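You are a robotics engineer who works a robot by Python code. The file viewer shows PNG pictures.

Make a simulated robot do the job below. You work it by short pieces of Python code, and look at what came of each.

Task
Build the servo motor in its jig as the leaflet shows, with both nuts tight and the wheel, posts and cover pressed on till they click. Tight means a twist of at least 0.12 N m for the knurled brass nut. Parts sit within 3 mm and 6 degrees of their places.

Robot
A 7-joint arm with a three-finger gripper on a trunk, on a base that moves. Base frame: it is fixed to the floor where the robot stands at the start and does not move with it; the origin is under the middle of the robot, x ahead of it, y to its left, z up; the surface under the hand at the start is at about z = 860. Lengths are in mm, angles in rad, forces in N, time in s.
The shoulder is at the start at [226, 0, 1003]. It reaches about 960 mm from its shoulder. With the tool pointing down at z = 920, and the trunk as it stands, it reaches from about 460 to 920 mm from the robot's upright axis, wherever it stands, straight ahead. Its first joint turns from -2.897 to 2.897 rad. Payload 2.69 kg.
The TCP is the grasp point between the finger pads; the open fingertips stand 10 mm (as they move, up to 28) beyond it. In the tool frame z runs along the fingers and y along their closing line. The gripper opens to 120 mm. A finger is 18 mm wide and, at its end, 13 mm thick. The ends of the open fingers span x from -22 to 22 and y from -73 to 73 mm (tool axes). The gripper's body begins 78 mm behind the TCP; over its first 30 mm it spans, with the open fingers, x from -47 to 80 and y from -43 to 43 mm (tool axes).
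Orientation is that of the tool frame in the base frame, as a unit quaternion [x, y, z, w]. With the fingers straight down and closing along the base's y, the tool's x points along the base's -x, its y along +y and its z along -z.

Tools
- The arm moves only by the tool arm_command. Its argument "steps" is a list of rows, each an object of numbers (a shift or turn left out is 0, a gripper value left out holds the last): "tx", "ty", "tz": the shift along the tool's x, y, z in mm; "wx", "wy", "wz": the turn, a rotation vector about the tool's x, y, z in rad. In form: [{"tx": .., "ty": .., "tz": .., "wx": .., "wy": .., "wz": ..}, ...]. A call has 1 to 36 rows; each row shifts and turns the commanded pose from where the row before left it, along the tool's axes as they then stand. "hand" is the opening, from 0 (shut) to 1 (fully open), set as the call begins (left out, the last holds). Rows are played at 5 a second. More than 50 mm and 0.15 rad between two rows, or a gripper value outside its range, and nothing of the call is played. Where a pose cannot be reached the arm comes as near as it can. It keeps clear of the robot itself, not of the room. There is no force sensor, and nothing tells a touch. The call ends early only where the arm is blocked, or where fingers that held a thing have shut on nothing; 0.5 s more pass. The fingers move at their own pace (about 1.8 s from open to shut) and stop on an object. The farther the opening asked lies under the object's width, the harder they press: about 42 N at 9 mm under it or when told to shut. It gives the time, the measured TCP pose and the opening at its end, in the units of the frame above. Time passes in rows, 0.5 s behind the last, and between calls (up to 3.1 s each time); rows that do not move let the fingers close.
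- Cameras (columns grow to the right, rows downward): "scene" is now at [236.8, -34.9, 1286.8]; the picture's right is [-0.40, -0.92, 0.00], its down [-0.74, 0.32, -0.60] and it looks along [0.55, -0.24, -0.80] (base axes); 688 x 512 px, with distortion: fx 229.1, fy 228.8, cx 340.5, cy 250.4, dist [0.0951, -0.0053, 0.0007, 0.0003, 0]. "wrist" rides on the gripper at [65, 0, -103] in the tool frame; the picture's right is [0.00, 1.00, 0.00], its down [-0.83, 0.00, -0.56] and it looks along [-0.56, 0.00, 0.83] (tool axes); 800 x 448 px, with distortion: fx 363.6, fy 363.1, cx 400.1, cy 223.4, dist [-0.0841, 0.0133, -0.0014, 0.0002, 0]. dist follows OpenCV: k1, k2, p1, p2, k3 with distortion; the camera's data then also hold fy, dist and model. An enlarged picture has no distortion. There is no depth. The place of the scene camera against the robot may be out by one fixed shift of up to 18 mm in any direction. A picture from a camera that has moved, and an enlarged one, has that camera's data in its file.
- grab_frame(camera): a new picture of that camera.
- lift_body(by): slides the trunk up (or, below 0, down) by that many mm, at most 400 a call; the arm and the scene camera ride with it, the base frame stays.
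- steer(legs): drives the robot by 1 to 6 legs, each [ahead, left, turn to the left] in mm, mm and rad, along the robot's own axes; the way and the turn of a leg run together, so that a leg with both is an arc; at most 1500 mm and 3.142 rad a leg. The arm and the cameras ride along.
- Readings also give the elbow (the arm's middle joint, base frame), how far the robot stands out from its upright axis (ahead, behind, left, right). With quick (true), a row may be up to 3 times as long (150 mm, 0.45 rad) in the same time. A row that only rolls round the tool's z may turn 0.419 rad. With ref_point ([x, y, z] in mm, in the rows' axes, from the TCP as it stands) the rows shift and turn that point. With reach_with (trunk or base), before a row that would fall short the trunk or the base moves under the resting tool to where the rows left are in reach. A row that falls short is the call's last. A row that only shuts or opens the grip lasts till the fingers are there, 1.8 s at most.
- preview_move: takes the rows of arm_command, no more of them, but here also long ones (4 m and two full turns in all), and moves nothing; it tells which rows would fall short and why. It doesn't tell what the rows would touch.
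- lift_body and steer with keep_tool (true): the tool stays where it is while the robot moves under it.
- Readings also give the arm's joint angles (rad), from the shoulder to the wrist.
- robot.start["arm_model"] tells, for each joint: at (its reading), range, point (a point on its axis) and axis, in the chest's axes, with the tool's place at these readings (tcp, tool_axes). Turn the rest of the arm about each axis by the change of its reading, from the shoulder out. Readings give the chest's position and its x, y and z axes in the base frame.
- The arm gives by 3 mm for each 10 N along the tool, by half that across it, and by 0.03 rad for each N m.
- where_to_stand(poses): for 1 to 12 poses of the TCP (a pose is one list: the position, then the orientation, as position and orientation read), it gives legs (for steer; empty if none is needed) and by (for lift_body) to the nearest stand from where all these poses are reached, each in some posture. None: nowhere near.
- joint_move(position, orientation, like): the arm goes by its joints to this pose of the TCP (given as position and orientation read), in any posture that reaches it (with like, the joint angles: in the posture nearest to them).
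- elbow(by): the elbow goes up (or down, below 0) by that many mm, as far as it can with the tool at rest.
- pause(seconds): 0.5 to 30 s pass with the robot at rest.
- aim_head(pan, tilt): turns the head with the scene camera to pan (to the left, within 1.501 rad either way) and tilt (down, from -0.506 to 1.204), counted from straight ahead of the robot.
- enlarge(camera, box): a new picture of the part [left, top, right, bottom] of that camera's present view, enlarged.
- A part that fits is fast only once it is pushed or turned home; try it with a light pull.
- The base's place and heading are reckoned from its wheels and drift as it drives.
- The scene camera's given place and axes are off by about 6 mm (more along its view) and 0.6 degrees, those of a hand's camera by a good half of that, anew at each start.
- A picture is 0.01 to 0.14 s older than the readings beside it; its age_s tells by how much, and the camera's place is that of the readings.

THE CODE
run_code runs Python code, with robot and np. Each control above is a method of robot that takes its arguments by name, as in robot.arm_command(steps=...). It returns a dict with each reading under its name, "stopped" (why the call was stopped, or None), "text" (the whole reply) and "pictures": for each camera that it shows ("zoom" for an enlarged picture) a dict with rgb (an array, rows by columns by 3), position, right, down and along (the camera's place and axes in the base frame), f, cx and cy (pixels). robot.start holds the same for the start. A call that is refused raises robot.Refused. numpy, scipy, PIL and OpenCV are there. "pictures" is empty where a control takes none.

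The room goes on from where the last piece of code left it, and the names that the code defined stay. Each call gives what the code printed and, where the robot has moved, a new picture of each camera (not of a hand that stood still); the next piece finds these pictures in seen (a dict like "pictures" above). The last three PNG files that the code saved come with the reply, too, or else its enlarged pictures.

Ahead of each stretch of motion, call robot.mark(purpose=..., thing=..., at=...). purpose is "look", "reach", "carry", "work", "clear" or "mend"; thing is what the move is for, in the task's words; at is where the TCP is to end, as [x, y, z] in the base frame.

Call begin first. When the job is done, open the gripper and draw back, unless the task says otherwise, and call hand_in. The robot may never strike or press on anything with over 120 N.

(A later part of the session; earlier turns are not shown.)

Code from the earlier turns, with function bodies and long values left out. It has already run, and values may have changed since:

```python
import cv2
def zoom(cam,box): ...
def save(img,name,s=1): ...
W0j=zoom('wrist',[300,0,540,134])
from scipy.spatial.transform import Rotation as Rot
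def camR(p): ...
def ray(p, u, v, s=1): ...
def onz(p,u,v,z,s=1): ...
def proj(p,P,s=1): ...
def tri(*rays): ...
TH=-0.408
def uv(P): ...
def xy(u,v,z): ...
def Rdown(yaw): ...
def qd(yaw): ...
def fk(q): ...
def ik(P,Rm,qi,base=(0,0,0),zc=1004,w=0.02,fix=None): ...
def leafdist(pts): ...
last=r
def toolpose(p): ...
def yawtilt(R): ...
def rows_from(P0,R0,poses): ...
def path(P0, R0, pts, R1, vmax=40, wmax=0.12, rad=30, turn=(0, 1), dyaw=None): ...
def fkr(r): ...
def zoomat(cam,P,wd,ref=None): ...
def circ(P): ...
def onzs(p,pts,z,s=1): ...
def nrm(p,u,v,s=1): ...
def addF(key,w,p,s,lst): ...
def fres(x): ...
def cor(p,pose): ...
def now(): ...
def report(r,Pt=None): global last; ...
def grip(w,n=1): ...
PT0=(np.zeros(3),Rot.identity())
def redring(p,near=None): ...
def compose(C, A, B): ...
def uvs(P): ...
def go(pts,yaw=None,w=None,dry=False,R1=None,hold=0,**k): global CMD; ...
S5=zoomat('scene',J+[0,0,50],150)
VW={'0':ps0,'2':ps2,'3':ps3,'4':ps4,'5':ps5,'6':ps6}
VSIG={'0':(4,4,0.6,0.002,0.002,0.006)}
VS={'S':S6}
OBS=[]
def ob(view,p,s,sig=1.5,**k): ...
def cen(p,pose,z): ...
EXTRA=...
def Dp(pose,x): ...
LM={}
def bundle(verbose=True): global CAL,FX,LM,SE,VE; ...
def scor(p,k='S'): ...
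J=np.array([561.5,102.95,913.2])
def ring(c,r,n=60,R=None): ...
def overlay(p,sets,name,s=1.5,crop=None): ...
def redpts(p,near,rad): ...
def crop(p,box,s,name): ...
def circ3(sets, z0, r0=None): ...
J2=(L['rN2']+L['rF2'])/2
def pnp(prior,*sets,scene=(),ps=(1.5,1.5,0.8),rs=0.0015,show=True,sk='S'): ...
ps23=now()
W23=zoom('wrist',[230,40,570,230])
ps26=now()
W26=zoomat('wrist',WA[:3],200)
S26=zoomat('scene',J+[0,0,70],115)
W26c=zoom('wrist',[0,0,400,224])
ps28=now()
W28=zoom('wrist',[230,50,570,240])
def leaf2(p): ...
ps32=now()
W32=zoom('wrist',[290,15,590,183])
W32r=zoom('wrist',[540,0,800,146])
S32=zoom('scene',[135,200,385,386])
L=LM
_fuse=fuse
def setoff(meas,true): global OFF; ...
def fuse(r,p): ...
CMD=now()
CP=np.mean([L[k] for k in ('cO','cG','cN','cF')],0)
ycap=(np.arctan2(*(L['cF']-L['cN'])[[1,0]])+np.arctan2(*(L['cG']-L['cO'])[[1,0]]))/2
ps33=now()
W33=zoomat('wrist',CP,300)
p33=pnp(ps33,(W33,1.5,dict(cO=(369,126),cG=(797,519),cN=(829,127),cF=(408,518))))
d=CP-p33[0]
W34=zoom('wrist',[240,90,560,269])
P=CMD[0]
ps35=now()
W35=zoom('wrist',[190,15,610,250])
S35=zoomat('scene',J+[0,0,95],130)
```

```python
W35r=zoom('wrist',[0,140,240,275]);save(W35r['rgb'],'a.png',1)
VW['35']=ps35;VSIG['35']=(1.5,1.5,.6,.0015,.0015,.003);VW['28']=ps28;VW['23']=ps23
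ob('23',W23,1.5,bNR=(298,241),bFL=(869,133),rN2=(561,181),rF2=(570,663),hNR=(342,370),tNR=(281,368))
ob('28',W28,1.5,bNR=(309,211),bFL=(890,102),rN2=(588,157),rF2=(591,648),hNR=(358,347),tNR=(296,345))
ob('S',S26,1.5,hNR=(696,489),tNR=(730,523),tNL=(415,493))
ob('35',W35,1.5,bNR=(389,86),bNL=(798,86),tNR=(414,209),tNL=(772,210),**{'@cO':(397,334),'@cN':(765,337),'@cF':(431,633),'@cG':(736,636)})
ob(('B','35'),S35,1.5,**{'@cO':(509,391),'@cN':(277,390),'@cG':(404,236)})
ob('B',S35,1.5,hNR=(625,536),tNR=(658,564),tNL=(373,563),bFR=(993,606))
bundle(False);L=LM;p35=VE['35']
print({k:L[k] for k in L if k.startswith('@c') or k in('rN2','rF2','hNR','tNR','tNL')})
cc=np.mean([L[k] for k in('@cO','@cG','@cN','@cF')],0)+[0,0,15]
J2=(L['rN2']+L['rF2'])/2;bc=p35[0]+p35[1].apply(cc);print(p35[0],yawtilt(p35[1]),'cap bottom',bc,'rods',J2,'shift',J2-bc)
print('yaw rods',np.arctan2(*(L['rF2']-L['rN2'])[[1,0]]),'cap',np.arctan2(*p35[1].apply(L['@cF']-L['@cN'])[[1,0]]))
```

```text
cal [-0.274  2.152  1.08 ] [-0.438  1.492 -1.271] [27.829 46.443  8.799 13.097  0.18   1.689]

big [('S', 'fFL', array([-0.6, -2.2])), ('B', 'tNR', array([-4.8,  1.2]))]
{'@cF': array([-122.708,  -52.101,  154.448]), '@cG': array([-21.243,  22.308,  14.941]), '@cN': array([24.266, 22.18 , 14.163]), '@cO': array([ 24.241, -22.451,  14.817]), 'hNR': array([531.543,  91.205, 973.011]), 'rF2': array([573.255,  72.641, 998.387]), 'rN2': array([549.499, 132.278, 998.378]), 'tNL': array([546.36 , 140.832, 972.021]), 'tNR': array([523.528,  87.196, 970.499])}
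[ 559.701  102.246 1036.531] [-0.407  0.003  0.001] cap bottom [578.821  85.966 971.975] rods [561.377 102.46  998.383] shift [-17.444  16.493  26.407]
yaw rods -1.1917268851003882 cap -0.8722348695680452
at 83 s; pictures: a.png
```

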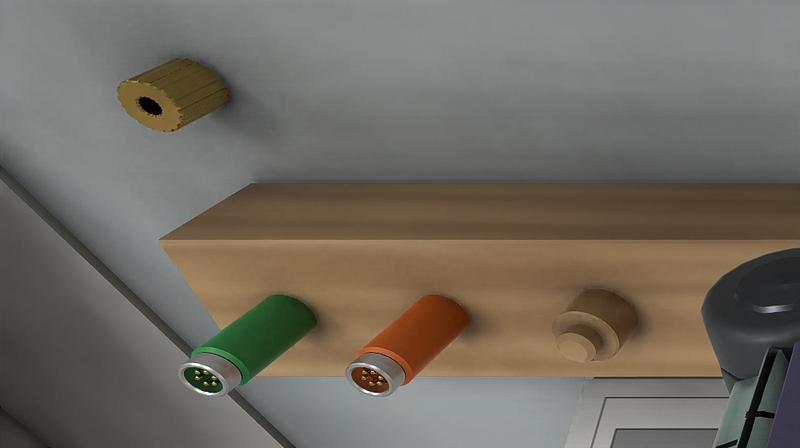

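```python
OBS[:]=[o for o in OBS if o[1] not in('tNR','tNL')]
ob('35',W35r,1,1.2,nut2=(150,105),green=(203,378),orange=(369,378),peg=(575,348))
LM['@cF']=np.array([-21,-22.5,15.])
EXTRA.append(lambda L:list((L['@cF']+L['@cN']-L['@cO']-L['@cG'])/0.15)+[(np.linalg.norm(L['@cF']-L['@cN'])-np.linalg.norm(L['cF']-L['cN']))/0.05,(np.linalg.norm(L['@cO']-L['@cG'])-np.linalg.norm(L['cO']-L['cG']))/0.05,(np.linalg.norm(L['rN2']-L['rF2'])-np.linalg.norm(L['cF']-L['cN']))/0.05])
bundle(False);L=LM;p35=VE['35']
print({k:L[k] for k in L if k.startswith('@c') or k in('rN2','rF2','hNR','tNR','tNL')})
cc=np.mean([L[k] for k in('@cO','@cG','@cN','@cF')],0)+[0,0,15]
J2=(L['rN2']+L['rF2'])/2;bc=p35[0]+p35[1].apply(cc);print(p35[0],yawtilt(p35[1]),'cap bottom',bc,'rods',J2,'shift',J2-bc)
print('yaw rods',np.arctan2(*(L['rF2']-L['rN2'])[[1,0]]),'cap',np.arctan2(*p35[1].apply(L['@cF']-L['@cN'])[[1,0]]))
```

```text
cal [-0.294  2.182  1.055] [-0.211  1.262 -1.256] [27.833 46.458  8.798 13.096  0.183  1.686]

big [('S', 'fFL', array([-0.6, -2.2]))]
{'@cF': array([-21.85 , -22.838,  16.457]), '@cG': array([-21.967,  22.432,  15.966]), '@cN': array([23.748, 22.47 , 15.504]), '@cO': array([ 23.861, -22.761,  15.993]), 'hNR': array([531.505,  91.05 , 972.736]), 'rF2': array([573.26 ,  72.51 , 998.246]), 'rN2': array([549.478, 132.239, 998.241])}
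[ 560.083  102.462 1036.893] [-0.405  0.002  0.   ] cap bottom [ 559.198  102.683 1005.911] rods [561.369 102.375 998.244] shift [ 2.171 -0.308 -7.667]
yaw rods -1.1918672877801346 cap -1.1876586514676422
at 83 s; pictures: none, as the robot has not moved
```

```python
P=CMD[0]
go([P+[1.9,-0.3,-3],P+[1.9,-0.3,-13.5]],yaw=-0.407,vmax=4.5,rad=2)
ps36=now();W36=zoom('wrist',[190,25,610,260]);save(W36['rgb'],'a.png',1.5)
S36=zoomat('scene',J+[0,0,95],130);save(S36['rgb'],'b.png',1.5)
```

```text
# 49 t 84.0 stopped None | P [ 563.18  101.41 1024.44] uv [ 476.7  316.5 1024.4] yaw/tilt [-0.406  0.001  0.001] grip 58.1 | err [-0.02 -0.94 -0.06]
   fk [ 564.21  102.82 1024.8 ] [-0.405  0.003  0.001] read-fk [-0.1  0.8  0.1] cam-fk [-0.4  0.6 -1.2] q [0.653, 2.023, -1.185, 1.868, -1.018, 1.766, -1.485] trunk 33.0
at 84 s; pictures: scene, wrist, a.png, b.png
```

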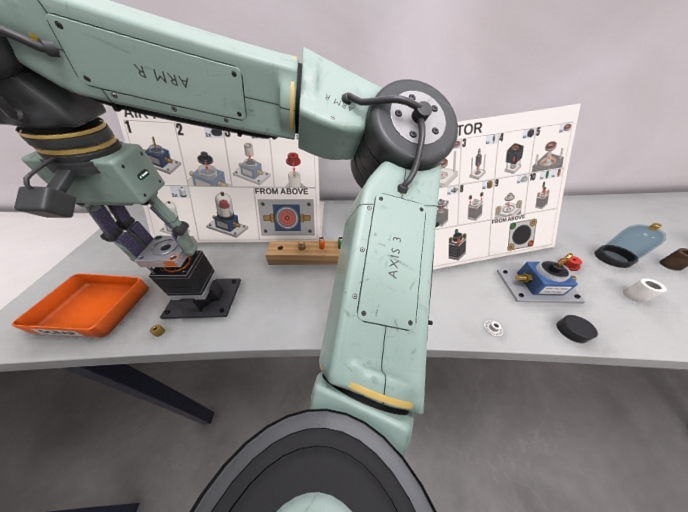

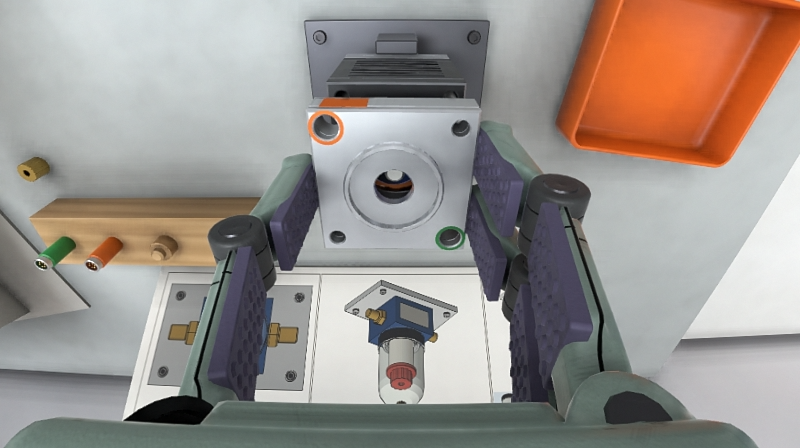

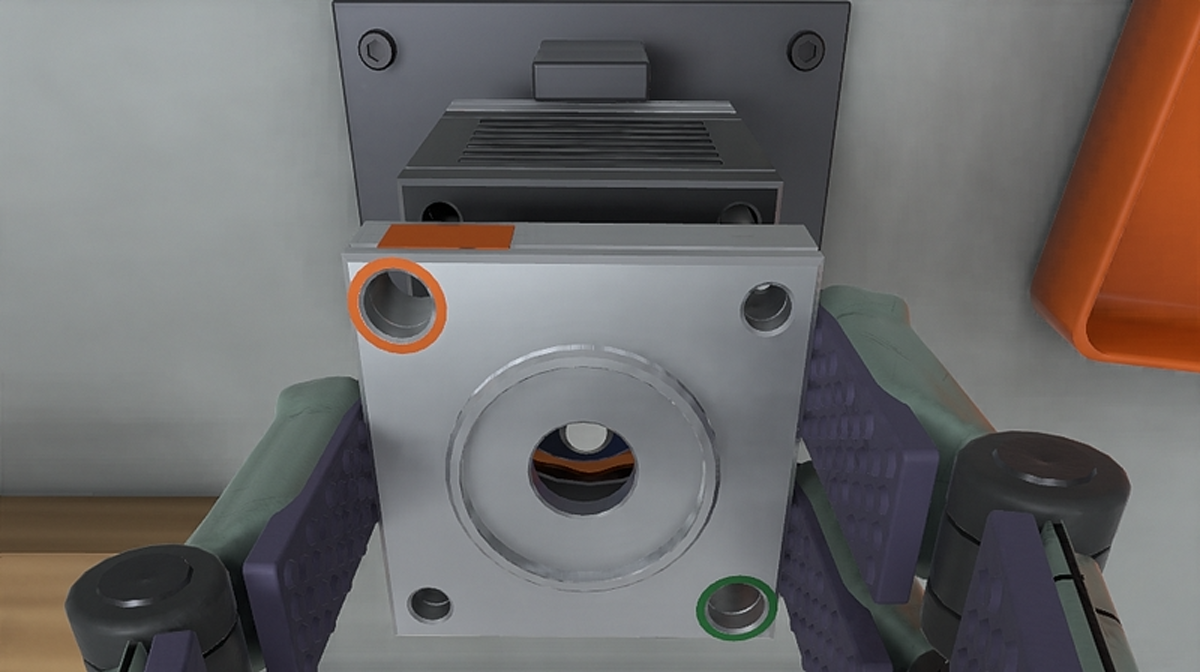

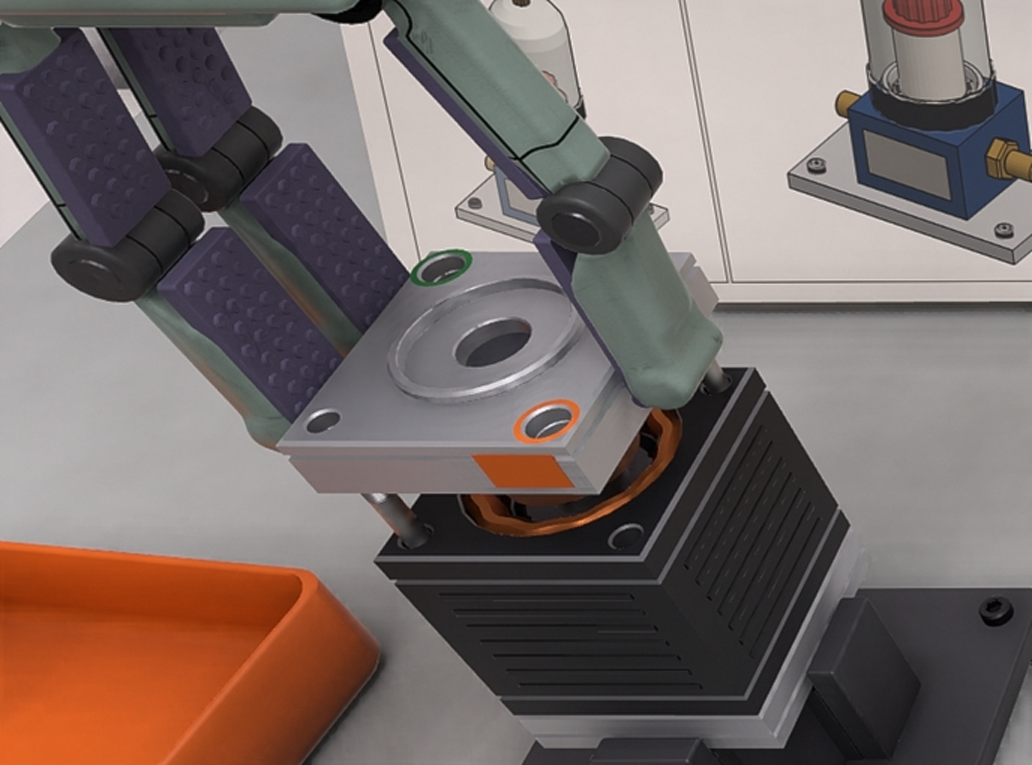

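```python
print('rotor in tool',onz(cor(W36,PT0),586,436,25.4,1.5))
P,R=go([CMD[0]+[-0.5,0.6,-6],CMD[0]+[-0.5,0.6,-17]],vmax=4.5,rad=2)
if P[2]-CMD[0][2]<1.6:
    P,R=go([CMD[0]+[0,0,-5]],vmax=3)
ps37=now();W37=zoom('wrist',[190,45,610,280]);save(W37['rgb'],'a.png',1.5)
S37=zoomat('scene',J+[0,0,95],130);save(S37['rgb'],'b.png',1.5)
```

```text
rotor in tool [ 1.525  0.235 25.4  ]
# 50 t 85.5 stopped None | P [ 563.37  102.43 1008.03] uv [ 476.5  317.6 1008. ] yaw/tilt [-0.406 -0.002 -0.002] grip 58.1 | err [ 0.67 -0.53  0.53]
   fk [ 564.47  103.46 1008.13] [-0.405 -0.002 -0.002] read-fk [ 0.1  1.3 -0.1] cam-fk [-0.9  1.2 -0.2] q [0.651, 2.004, -1.211, 1.894, -1.038, 1.744, -1.475] trunk 33.0
# 51 t 86.1 stopped None | P [ 563.05  103.65 1004.9 ] uv [ 475.7  318.5 1004.9] yaw/tilt [-0.406 -0.002 -0.003] grip 58.1 | err [0.35 0.7  2.4 ]
   fk [ 564.42  104.43 1004.6 ] [-0.405 -0.001 -0.002] read-fk [-0.7  2.5  1.1] cam-fk [-0.8  0.8 -0.2] q [0.649, 2.0, -1.216, 1.901, -1.044, 1.738, -1.471] trunk 33.0
at 86 s; pictures: scene, wrist, a.png, b.png
```

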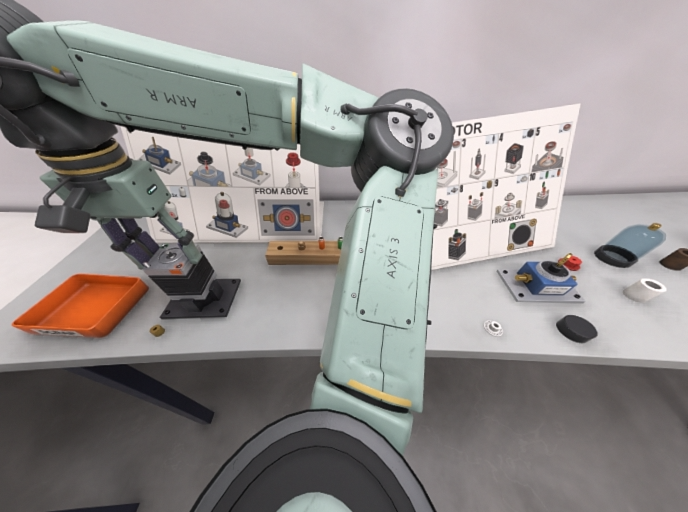

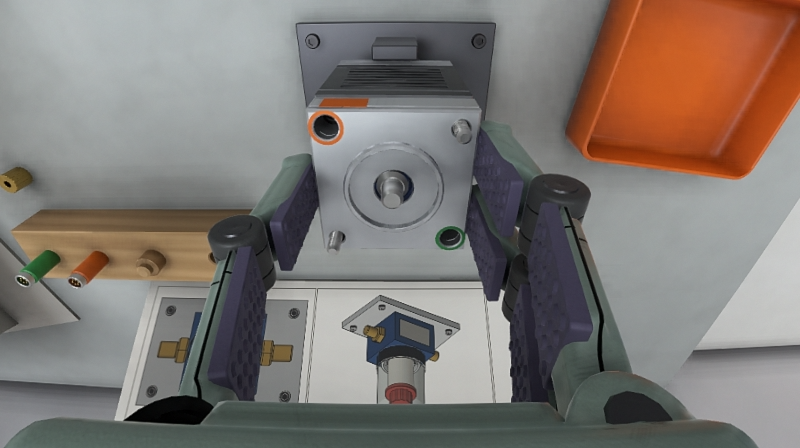

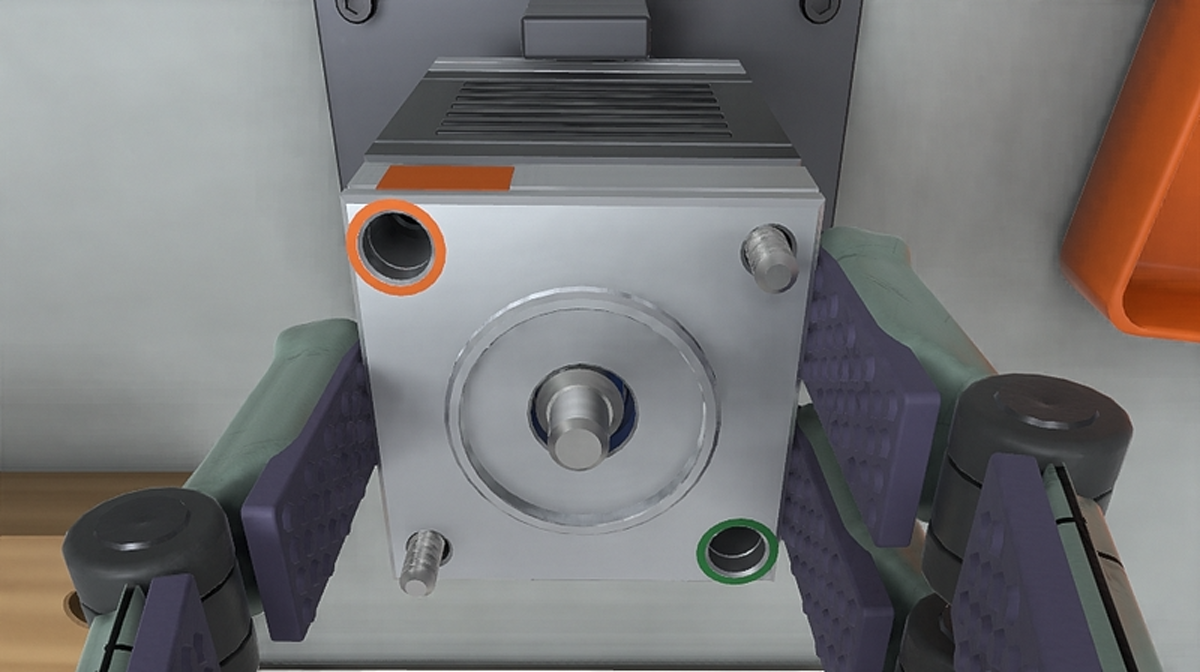

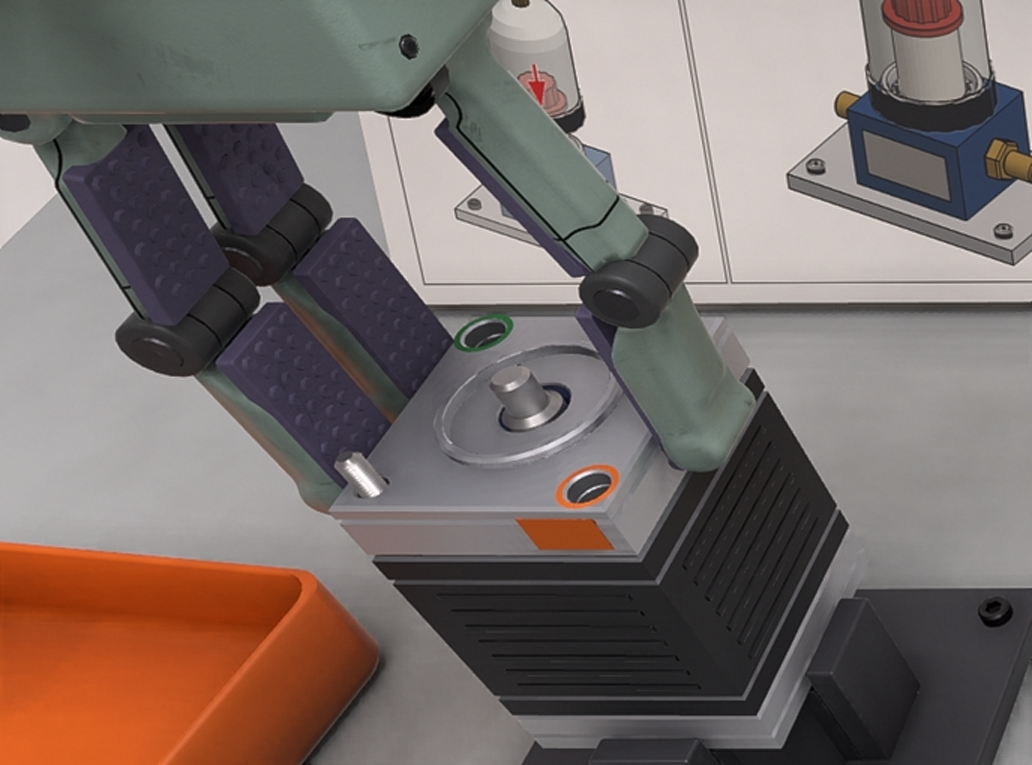

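```python
robot.mark(purpose='clear',thing='rear cap',at=[564,104,1050])
grip(70)
ps38=now();W38=zoom('wrist',[190,30,610,265]);save(W38['rgb'],'a.png',1.5)
S38=zoomat('scene',J+[0,0,95],130)
N2=L['nut2'].copy()
P=CMD[0]
go([[P[0],P[1],1040]],vmax=22)
robot.mark(purpose='reach',thing='first knurled brass nut',at=[float(N2[0]),float(N2[1]),893])
go([xy(490,260,1056),[N2[0],N2[1],1000],[N2[0],N2[1],915]],yaw=TH,w=30,rad=50,vmax=38)
ps39=now();W39=zoomat('wrist',N2,200);save(W39['rgb'],'b.png',1.5)
S39=zoomat('scene',J+[0,0,70],115);save(S39['rgb'],'c.png',1.5)
```

```text
# 52 t 86.9 stopped None | P [ 563.46  104.35 1002.85] uv [ 475.8  319.4 1002.9] yaw/tilt [-0.406 -0.003 -0.002] grip 70.4 | err None
   fk [ 564.82  105.11 1002.37] [-0.405 -0.003 -0.002] read-fk [-1.7  1.4  1.6] cam-fk [ 0.2  1.9 -0.2] q [0.648, 1.998, -1.22, 1.902, -1.045, 1.735, -1.47] trunk 33.0
# 53 t 87.9 stopped None | P [ 562.89  102.42 1042.61] uv [ 476.1  317.4 1042.6] yaw/tilt [-0.405 -0.002 -0.003] grip 70.4 | err [ 0.19 -0.54  2.61]
   fk [ 564.    103.41 1042.31] [-0.405 -0.001 -0.003] read-fk [-0.3  1.4  1.1] cam-fk [-0.4  1.2 -0.2] q [0.641, 2.042, -1.164, 1.829, -0.997, 1.801, -1.491] trunk 33.0
# 54 t 90.7 stopped None | P [ 494.11 -202.76  914.34] uv [534.    9.9 914.3] yaw/tilt [-0.406 -0.002 -0.002] grip 30.4 | err [ 1.29 -0.76 -0.66]
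   fk [ 496.3  -201.86  914.46] [-0.405 -0.001 -0.003] read-fk [-1.2  1.5  0.2] cam-fk [-0.7  1.  -0.6] q [1.529, 1.799, -1.258, 2.176, -1.206, 1.691, -2.14] trunk 33.0
at 91 s; pictures: scene, wrist, a.png, b.png, c.png
```

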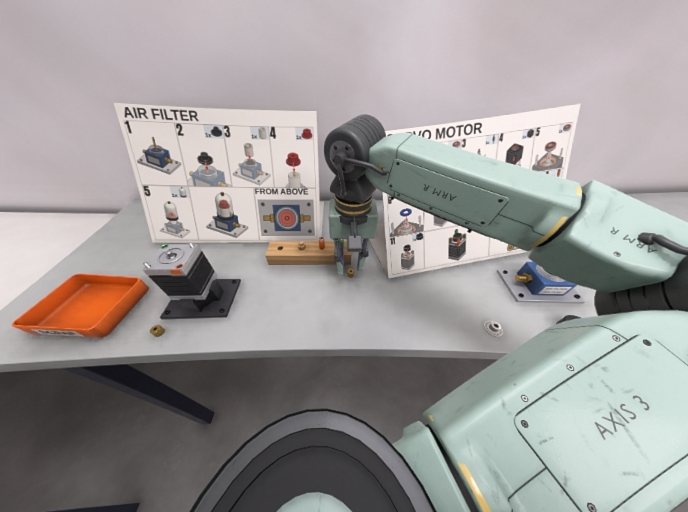

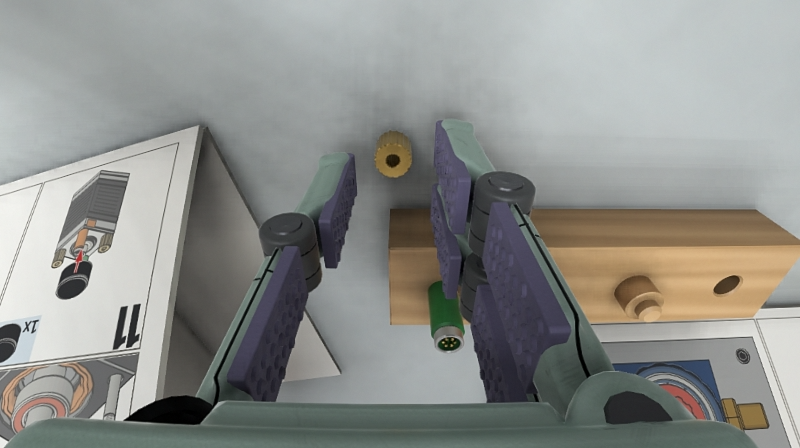

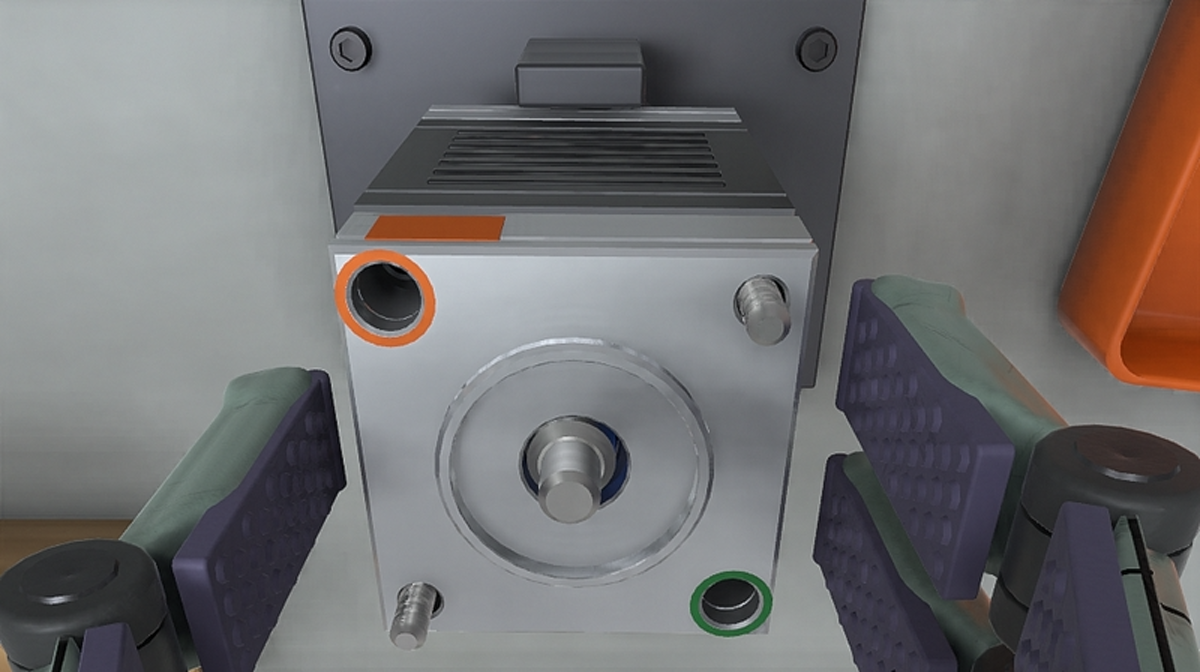

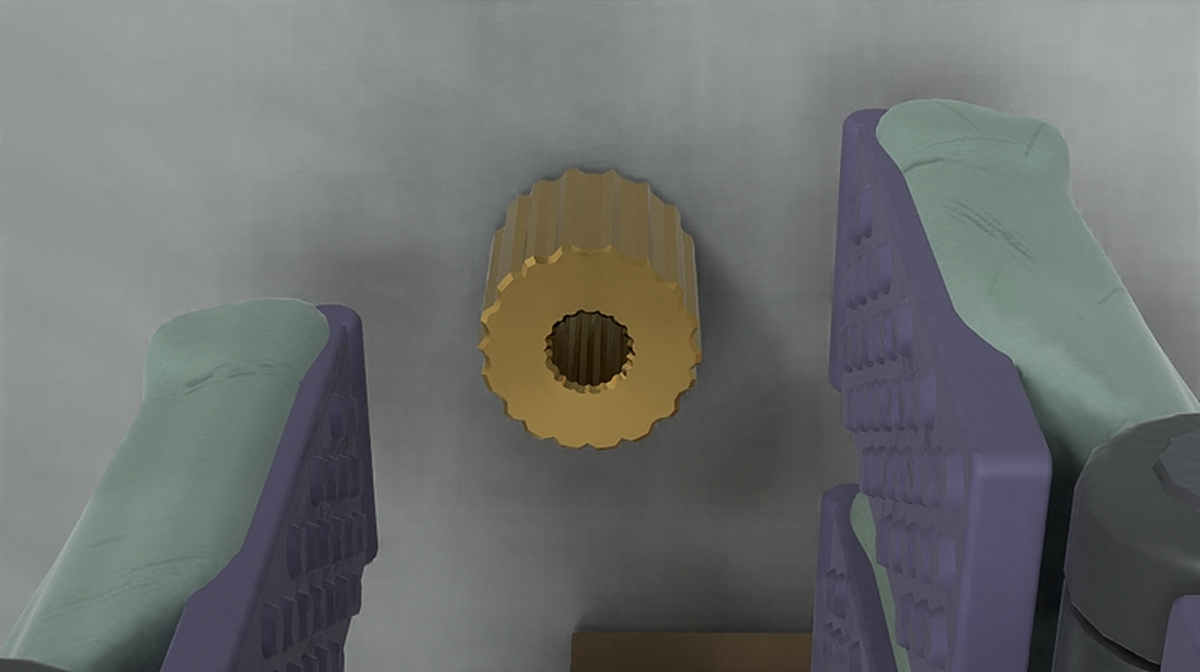

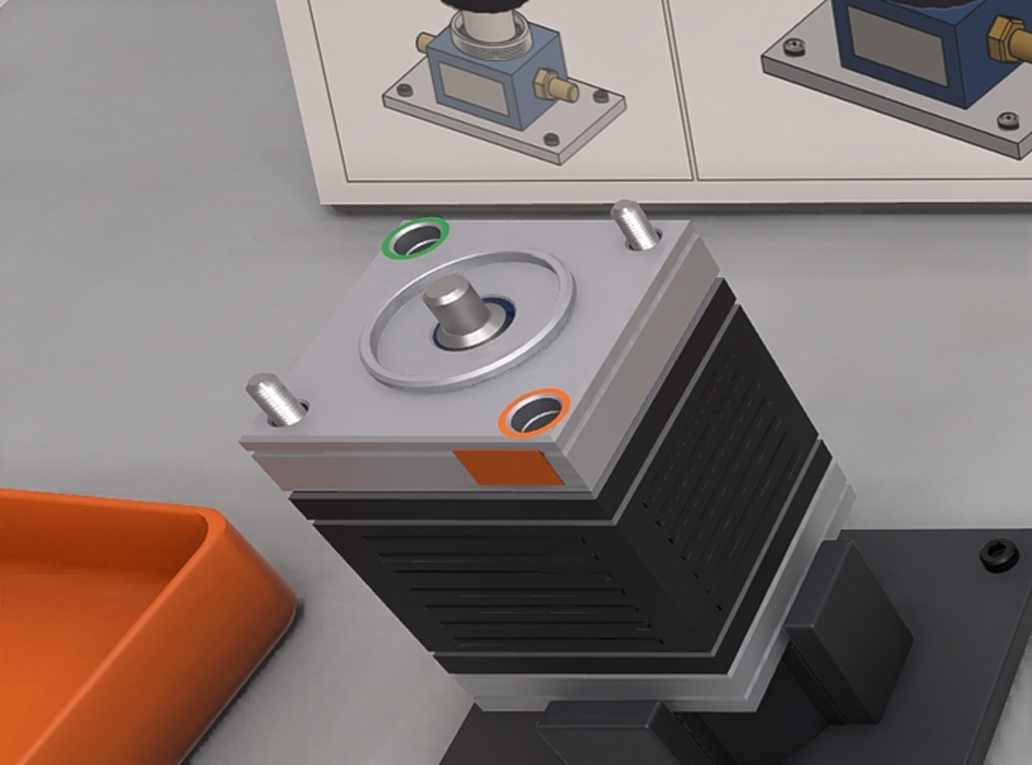

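```python
VW['38']=ps38;VSIG['38']=(1.5,1.5,.6,.0015,.0015,.003)
ob('38',W38,1.5,bNR=(349,50),bNL=(816,51),rN3=(769,328),rF3=(405,640),rot3=(568,502),mO=(385,298),mG=(731,604))
ob('B',S39,1.5,rN3=(259,380),rF3=(623,205),rot3=(444,287),mO=(535,414),mG=(416,238),bFR=(998,550))
EXTRA.append(lambda L:[(L['rN3'][2]-L['rN'][2])/0.1,(L['rF3'][2]-L['rN'][2])/0.1,(np.linalg.norm(L['rN3']-L['rF3'])-np.linalg.norm(L['cF']-L['cN']))/0.05,(np.linalg.norm(L['mO']-L['mG'])-np.linalg.norm(L['cO']-L['cG']))/0.05])
bundle(False);L=LM;print({k:L[k] for k in('rN3','rF3','rot3','mO','mG')},VE['38'][0]-ps38[0])
w=cor(W39,ps39);n=onz(w,590,350,875,1.5);print('nut',n,'r',np.linalg.norm(onz(w,478,345,874.5,1.5)-onz(w,703,358,874.5,1.5))/2,'bottom edge',uv(onz(w,592,167,860,1.5)),uv(n))
d=n-ps39[0]
go([CMD[0]+[d[0],d[1],-12],CMD[0]+[d[0],d[1],893-ps39[0][2]]],w=25,vmax=8,rad=4)
grip(5)
ps40=now();W40=zoom('wrist',[325,135,465,213]);save(W40['rgb'],'a.png',1.5)
```

```text
cal [-0.263  2.173  1.062] [-0.42   1.329 -1.17 ] [27.84  46.45   8.8   13.097  0.187  1.693]

big [('S', 'fFL', array([-0.6, -2.2]))]
{'rN3': array([550.092, 132.59 , 998.267]), 'rF3': array([573.401,  72.644, 998.282]), 'rot3': array([561.421, 102.763, 999.305]), 'mO': array([532.436,  91.187, 988.306]), 'mG': array([592.404, 114.589, 988.629])} [-0.022 -0.573 -0.192]
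nut [ 492.65  -202.851  875.   ] r 8.047301349075102 bottom edge [524.624   9.212 860.   ] [532.697   9.271 875.   ]
# 55 t 91.9 stopped None | P [ 490.85 -202.75  894.07] uv [531.    8.7 894.1] yaw/tilt [-0.406 -0.002 -0.002] grip 25.4 | err [-0.51 -0.65  0.41]
   fk [ 492.91 -201.73  893.88] [-0.405 -0.002 -0.003] read-fk [-0.8  0.4  1.1] cam-fk [-0.7  1.6 -0.6] q [1.539, 1.773, -1.297, 2.208, -1.246, 1.667, -2.133] trunk 33.0
# 56 t 92.9 stopped None | P [ 490.82 -202.74  894.07] uv [531.    8.6 894.1] yaw/tilt [-0.406 -0.002 -0.002] grip 15.1 | err None
   fk [ 492.91 -201.73  893.88] [-0.405 -0.002 -0.003] read-fk [-0.9  0.4  1.1] cam-fk [-0.7  1.6 -0.6] q [1.539, 1.773, -1.297, 2.208, -1.246, 1.667, -2.133] trunk 33.0
at 93 s; pictures: scene, wrist, a.png
```

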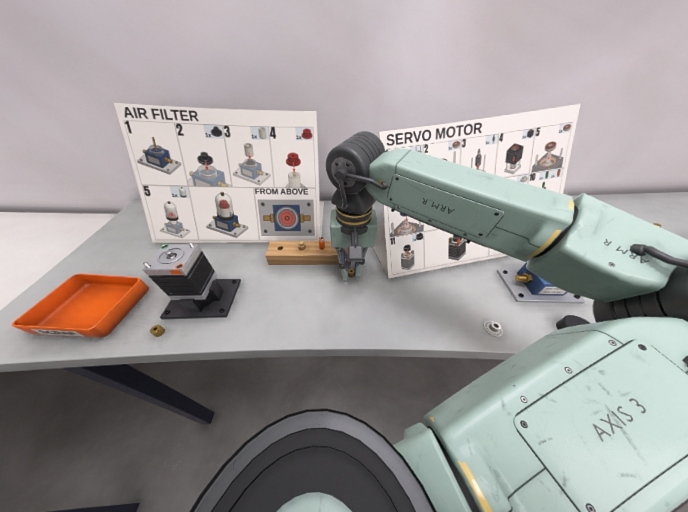

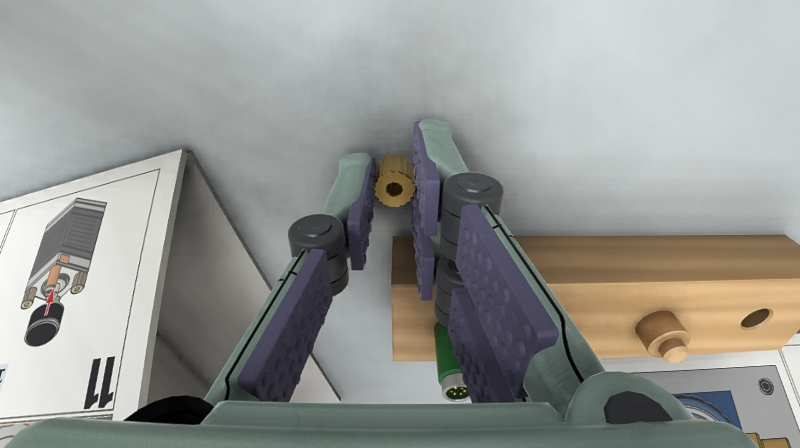

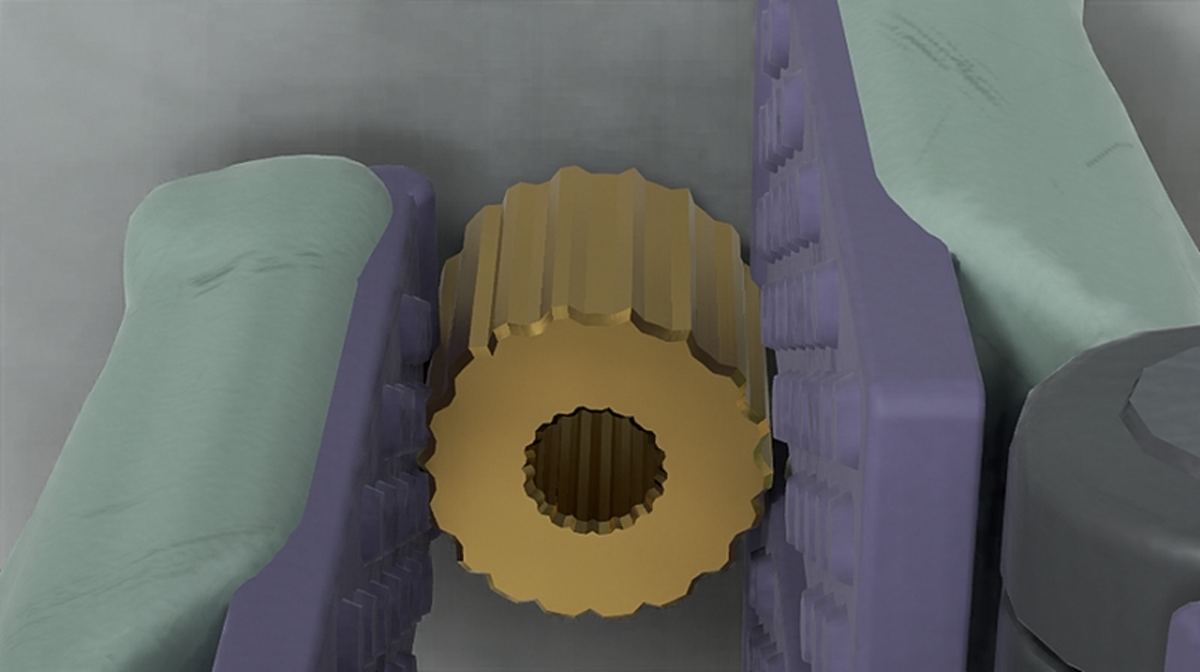

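```python
nt=onz(cor(W40,PT0),595,470,19.1,1.5);print('nut top in tool',nt,'bottom edge',onz(cor(W40,PT0),603,165,34.1,1.5))
RF=L['rF3'].copy();YF=-0.8
tg=RF-Rdown(YF).apply([nt[0],nt[1],0])
robot.mark(purpose='carry',thing='first knurled brass nut',at=[float(tg[0]),float(tg[1]),1028])
P=CMD[0]
go([[P[0],P[1],975],xy(500,230,1054),[tg[0],tg[1],1054],[tg[0]+0.2,tg[1]+0.5,1040]],yaw=YF,rad=45,vmax=36,turn=(0.2,0.9))
ps41=now();W41=zoom('wrist',[260,10,640,223]);save(W41['rgb'],'a.png',1.5)
S41=zoomat('scene',RF,115);S41z=crop(S41,[200,130,480,370],4,'b.png')
```

```text
nut top in tool [-1.471  0.162 19.1  ] bottom edge [ 6.587  0.405 34.1  ]
# 57 t 96.0 stopped None | P [ 572.49   72.81 1040.37] uv [ 496.6  294.  1040.4] yaw/tilt [-0.801  0.003  0.   ] grip 15.1 | err [ 0.03 -1.28  0.37]
   fk [ 573.72   73.74 1039.94] [-0.801  0.002 -0.001] read-fk [-0.1  0.9  0.4] cam-fk [-0.8  2.   0.9] q [0.714, 2.03, -1.162, 1.834, -1.009, 1.801, -1.166] trunk 33.0
at 96 s; pictures: scene, wrist, a.png, b.png
```

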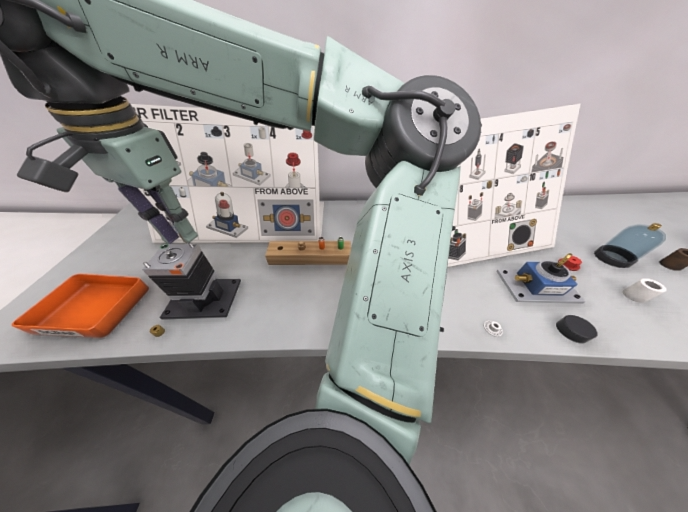

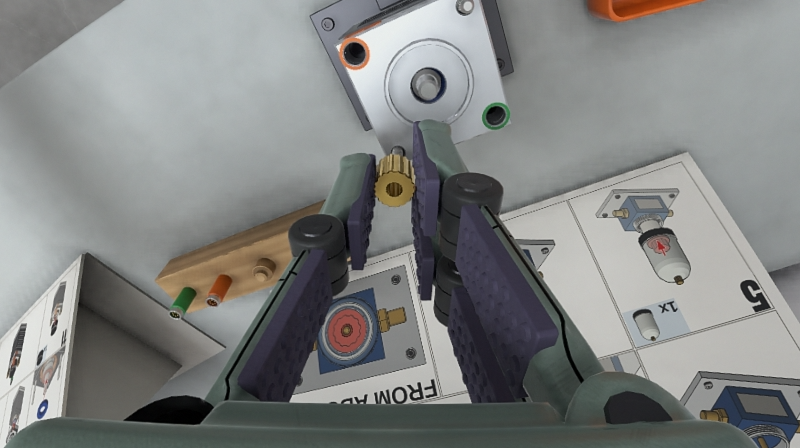

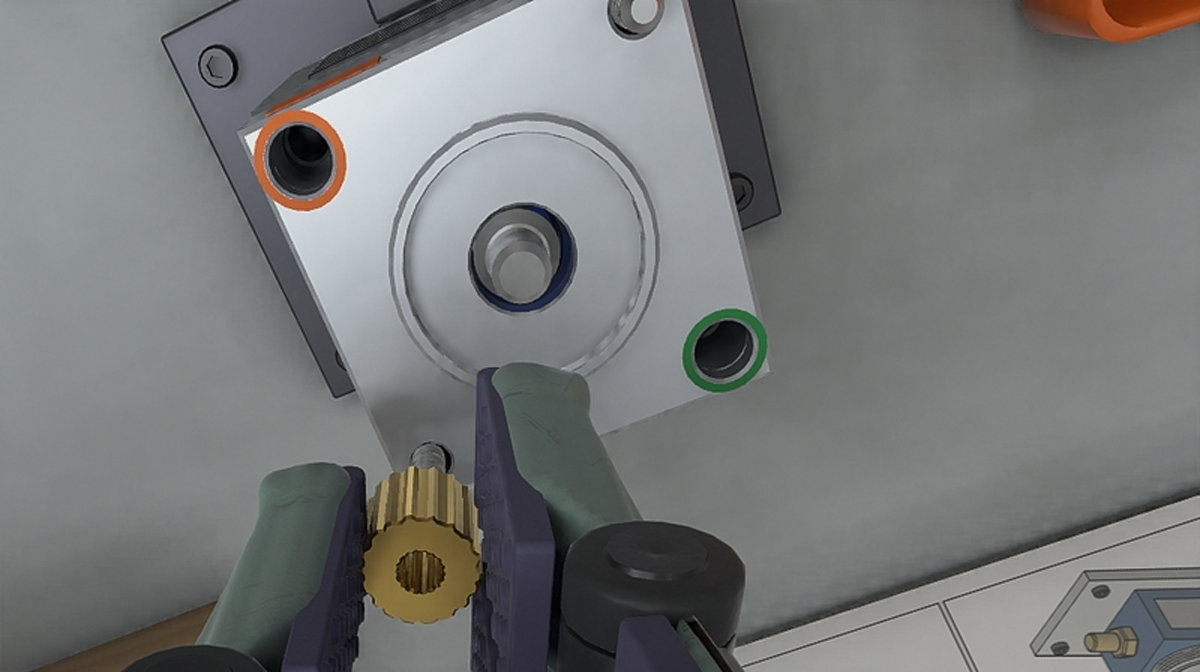

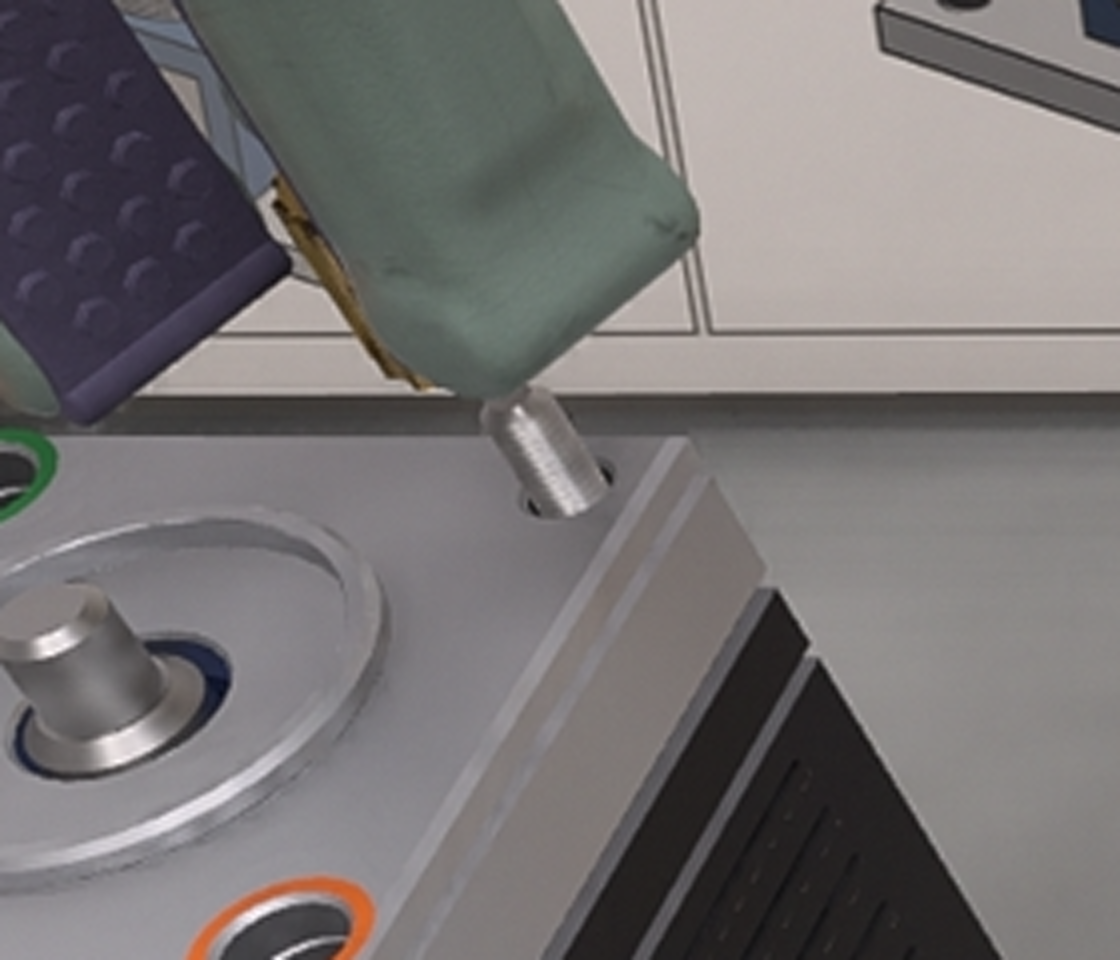

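```python
p41=pnp(ps41,(W41,1.5,dict(bNR=(216,67),rN3=(645,10),rot3=(520,276),mO=(300,160),mG=(725,350))))
nb=p41[0]+p41[1].apply([-1.45,0.2,34.3]);print(nb,RF-nb)
```

```text
pnp [ 572.46   72.35 1040.73] [-0.801  0.003  0.001] res [ 0.3 -0.2 -1.2 -1.1  1.5  0.  -0.   0.5 -0.3  1. ]
[ 573.714   71.47  1006.428] [-0.314  1.174 -8.147]
at 96 s; pictures: none, as the robot has not moved
```

```python
def ringfit(p,pose,name):
    q=cor(p,pose);c=proj(q,LM[name])[0];rr=np.linalg.norm(proj(q,ring(LM[name],6.3))-c,axis=1).max()
    im=cv2.GaussianBlur(p['rgb'].astype(np.float32),(0,0),0.7)
    d=(im[...,0]-im[...,2]) if name=='mO' else (im[...,1]-im[...,0])
    yy,xx=np.mgrid[:d.shape[0],:d.shape[1]];roi=np.hypot(xx-c[0],yy-c[1])<rr*1.45
    if roi.sum()<500: return None
    th=0.5*np.percentile(d[roi],93)
    if th<10: return None
    pts=np.argwhere((d>th)&roi)[:,::-1].astype(np.int32);h=cv2.convexHull(pts)[:,0]
    (x,y,r_),e=circ(onzs(q,h,LM[name][2]))
    if not 5.6<r_<6.9 or e>0.1: return None
    return tuple(proj(q,[x,y,LM[name][2]])[0])
def autopose(show=True):
    ps=now();ref=robot.grab_frame(camera='wrist')['pictures']['wrist'];sets=[]
    for n in('mO','mG'):
        c=proj(cor(ref,ps),LM[n])[0]
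        if not(10<c[0]<790 and 8<c[1]<400): continue
        p=zoomat('wrist',LM[n],150,cor(ref,ps));f=ringfit(p,ps,n)
        if f: sets.append((p,1,{n:f}))
    print('rings',[list(s[2]) for s in sets],end=' ')
    return pnp(ps,*sets,ps=(1.5,1.5,0.5),show=show) if sets else ps
autopose()
P=CMD[0]
go([P+[-0.3,1.1,-3],P+[-0.3,1.1,-12]],vmax=4,rad=2)
p42=autopose();print('nut bottom',p42[0]+p42[1].apply([-1.45,0.2,34.3])-RF)
W42=zoom('wrist',[325,135,465,213]);save(W42['rgb'],'a.png',1.5)
S42=zoomat('scene',RF,115);S42z=crop(S42,[200,130,480,370],3,'b.png')
```

```text
rings [['mG']] pnp [ 572.6    72.33 1040.38] [-0.801  0.003  0.   ] res [-0.  0.]
# 58 t 97.2 stopped None | P [ 572.51   73.65 1028.34] uv [ 496.3  294.8 1028.3] yaw/tilt [-0.801  0.001 -0.001] grip 15.1 | err [ 0.35 -1.54  0.34]
   fk [ 574.22   74.93 1028.17] [-0.8    0.001 -0.003] read-fk [-1.5  1.1  0.2] cam-fk [-0.8  0.7  0.3] q [0.712, 2.018, -1.18, 1.854, -1.023, 1.784, -1.159] trunk 33.0
rings [['mG']] pnp [ 572.6    73.87 1028.35] [-0.801  0.001 -0.001] res [ 0. -0.]
nut bottom [ 0.376  0.282 -4.234]
at 97 s; pictures: scene, wrist, a.png, b.png
```

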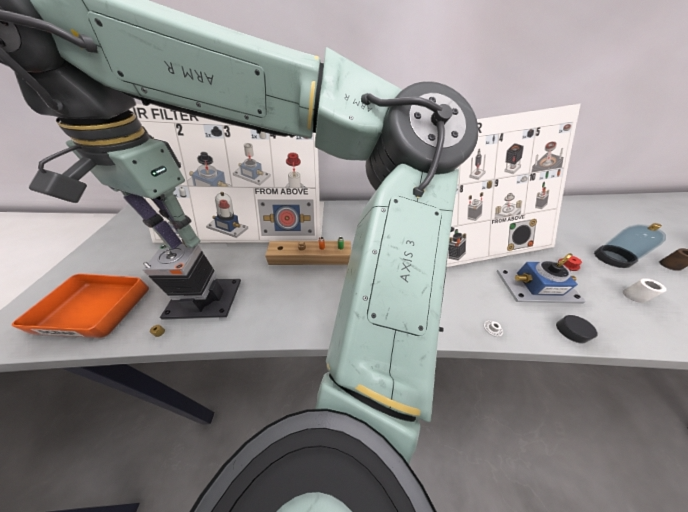

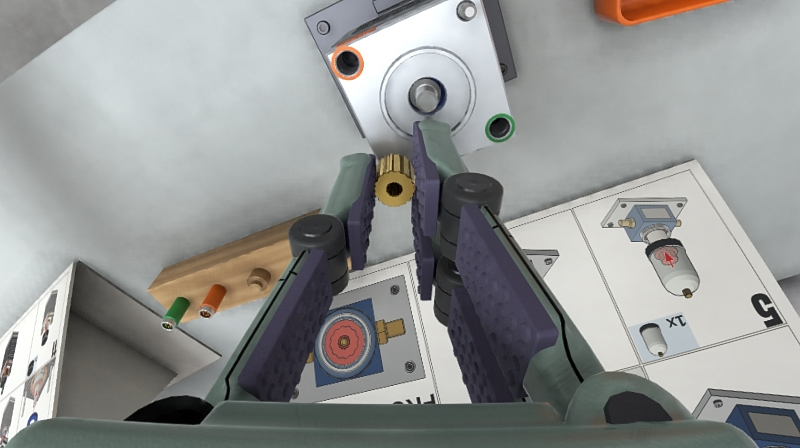

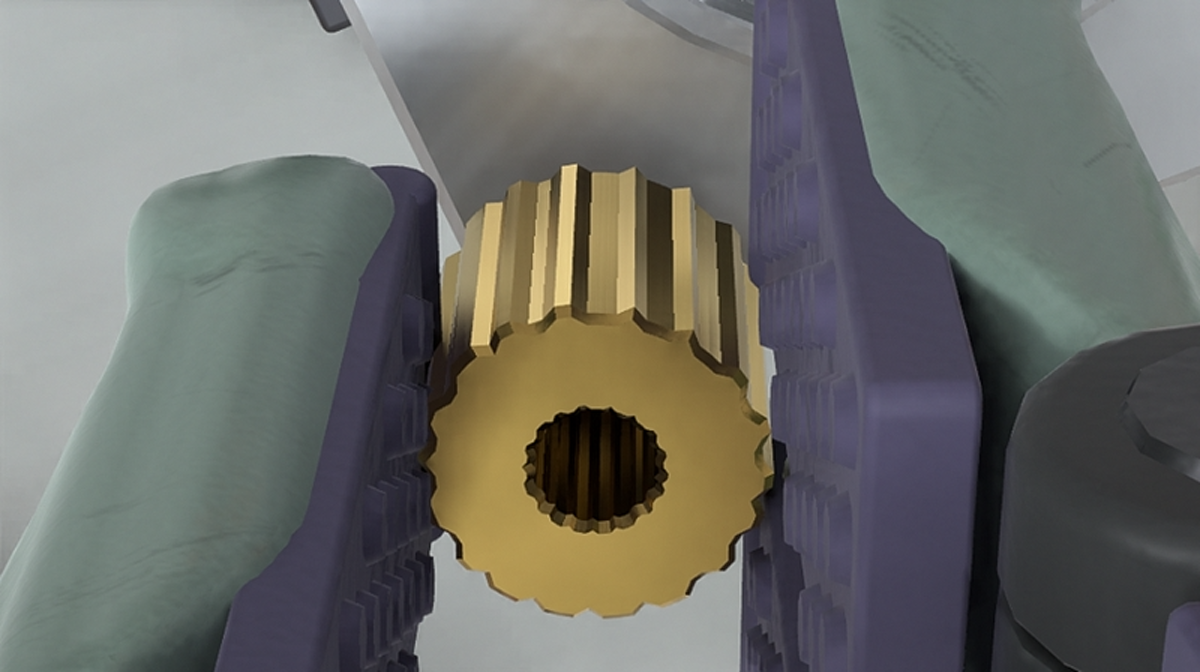

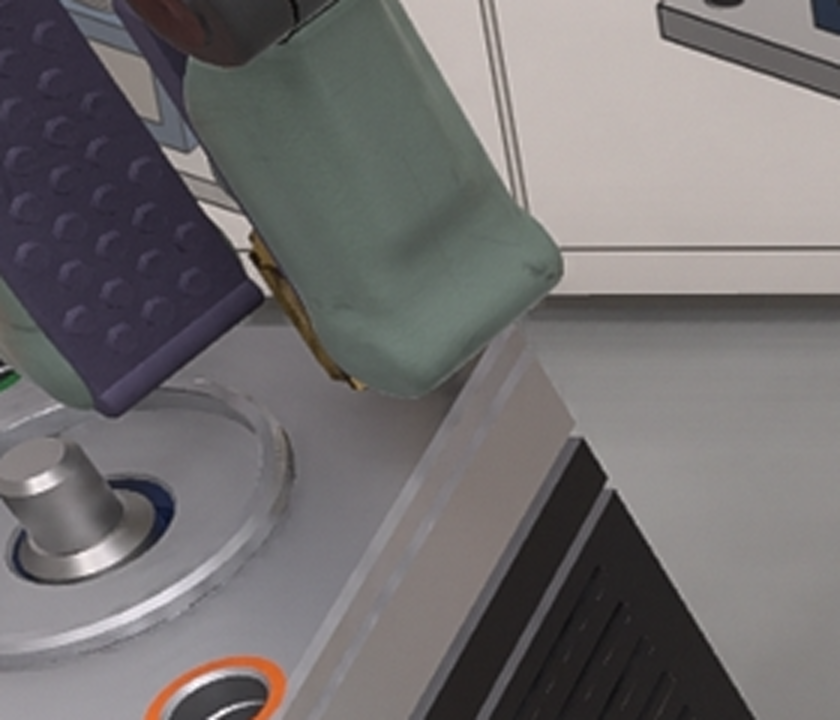

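```python
go([CMD[0]+[-0.2,-0.1,-5.2]],vmax=3)
p43=autopose();print('nut bottom',p43[0]+p43[1].apply([-1.45,0.2,34.3])-RF)
W43=zoom('wrist',[325,135,465,213]);save(W43['rgb'],'a.png',1)
S43=zoomat('scene',RF,115);S42z=crop(S43,[200,130,480,370],3,'b.png')
```

```text
# 59 t 97.7 stopped None | P [ 572.62   74.15 1028.07] uv [ 496.2  295.3 1028.1] yaw/tilt [-0.802  0.007  0.001] grip 15.1 | err [ 0.66 -0.93  5.27]
   fk [ 574.04   74.87 1028.26] [-0.8    0.007 -0.001] read-fk [-1.4  1.   0. ] cam-fk [-0.1  2.5 -0.6] q [0.714, 2.016, -1.178, 1.859, -1.028, 1.78, -1.157] trunk 33.0
rings [['mG']] pnp [ 572.5    73.73 1028.06] [-0.802  0.007  0.001] res [-0.  0.]
nut bottom [ 0.487  0.209 -4.511]
at 98 s; pictures: scene, wrist, a.png, b.png
```

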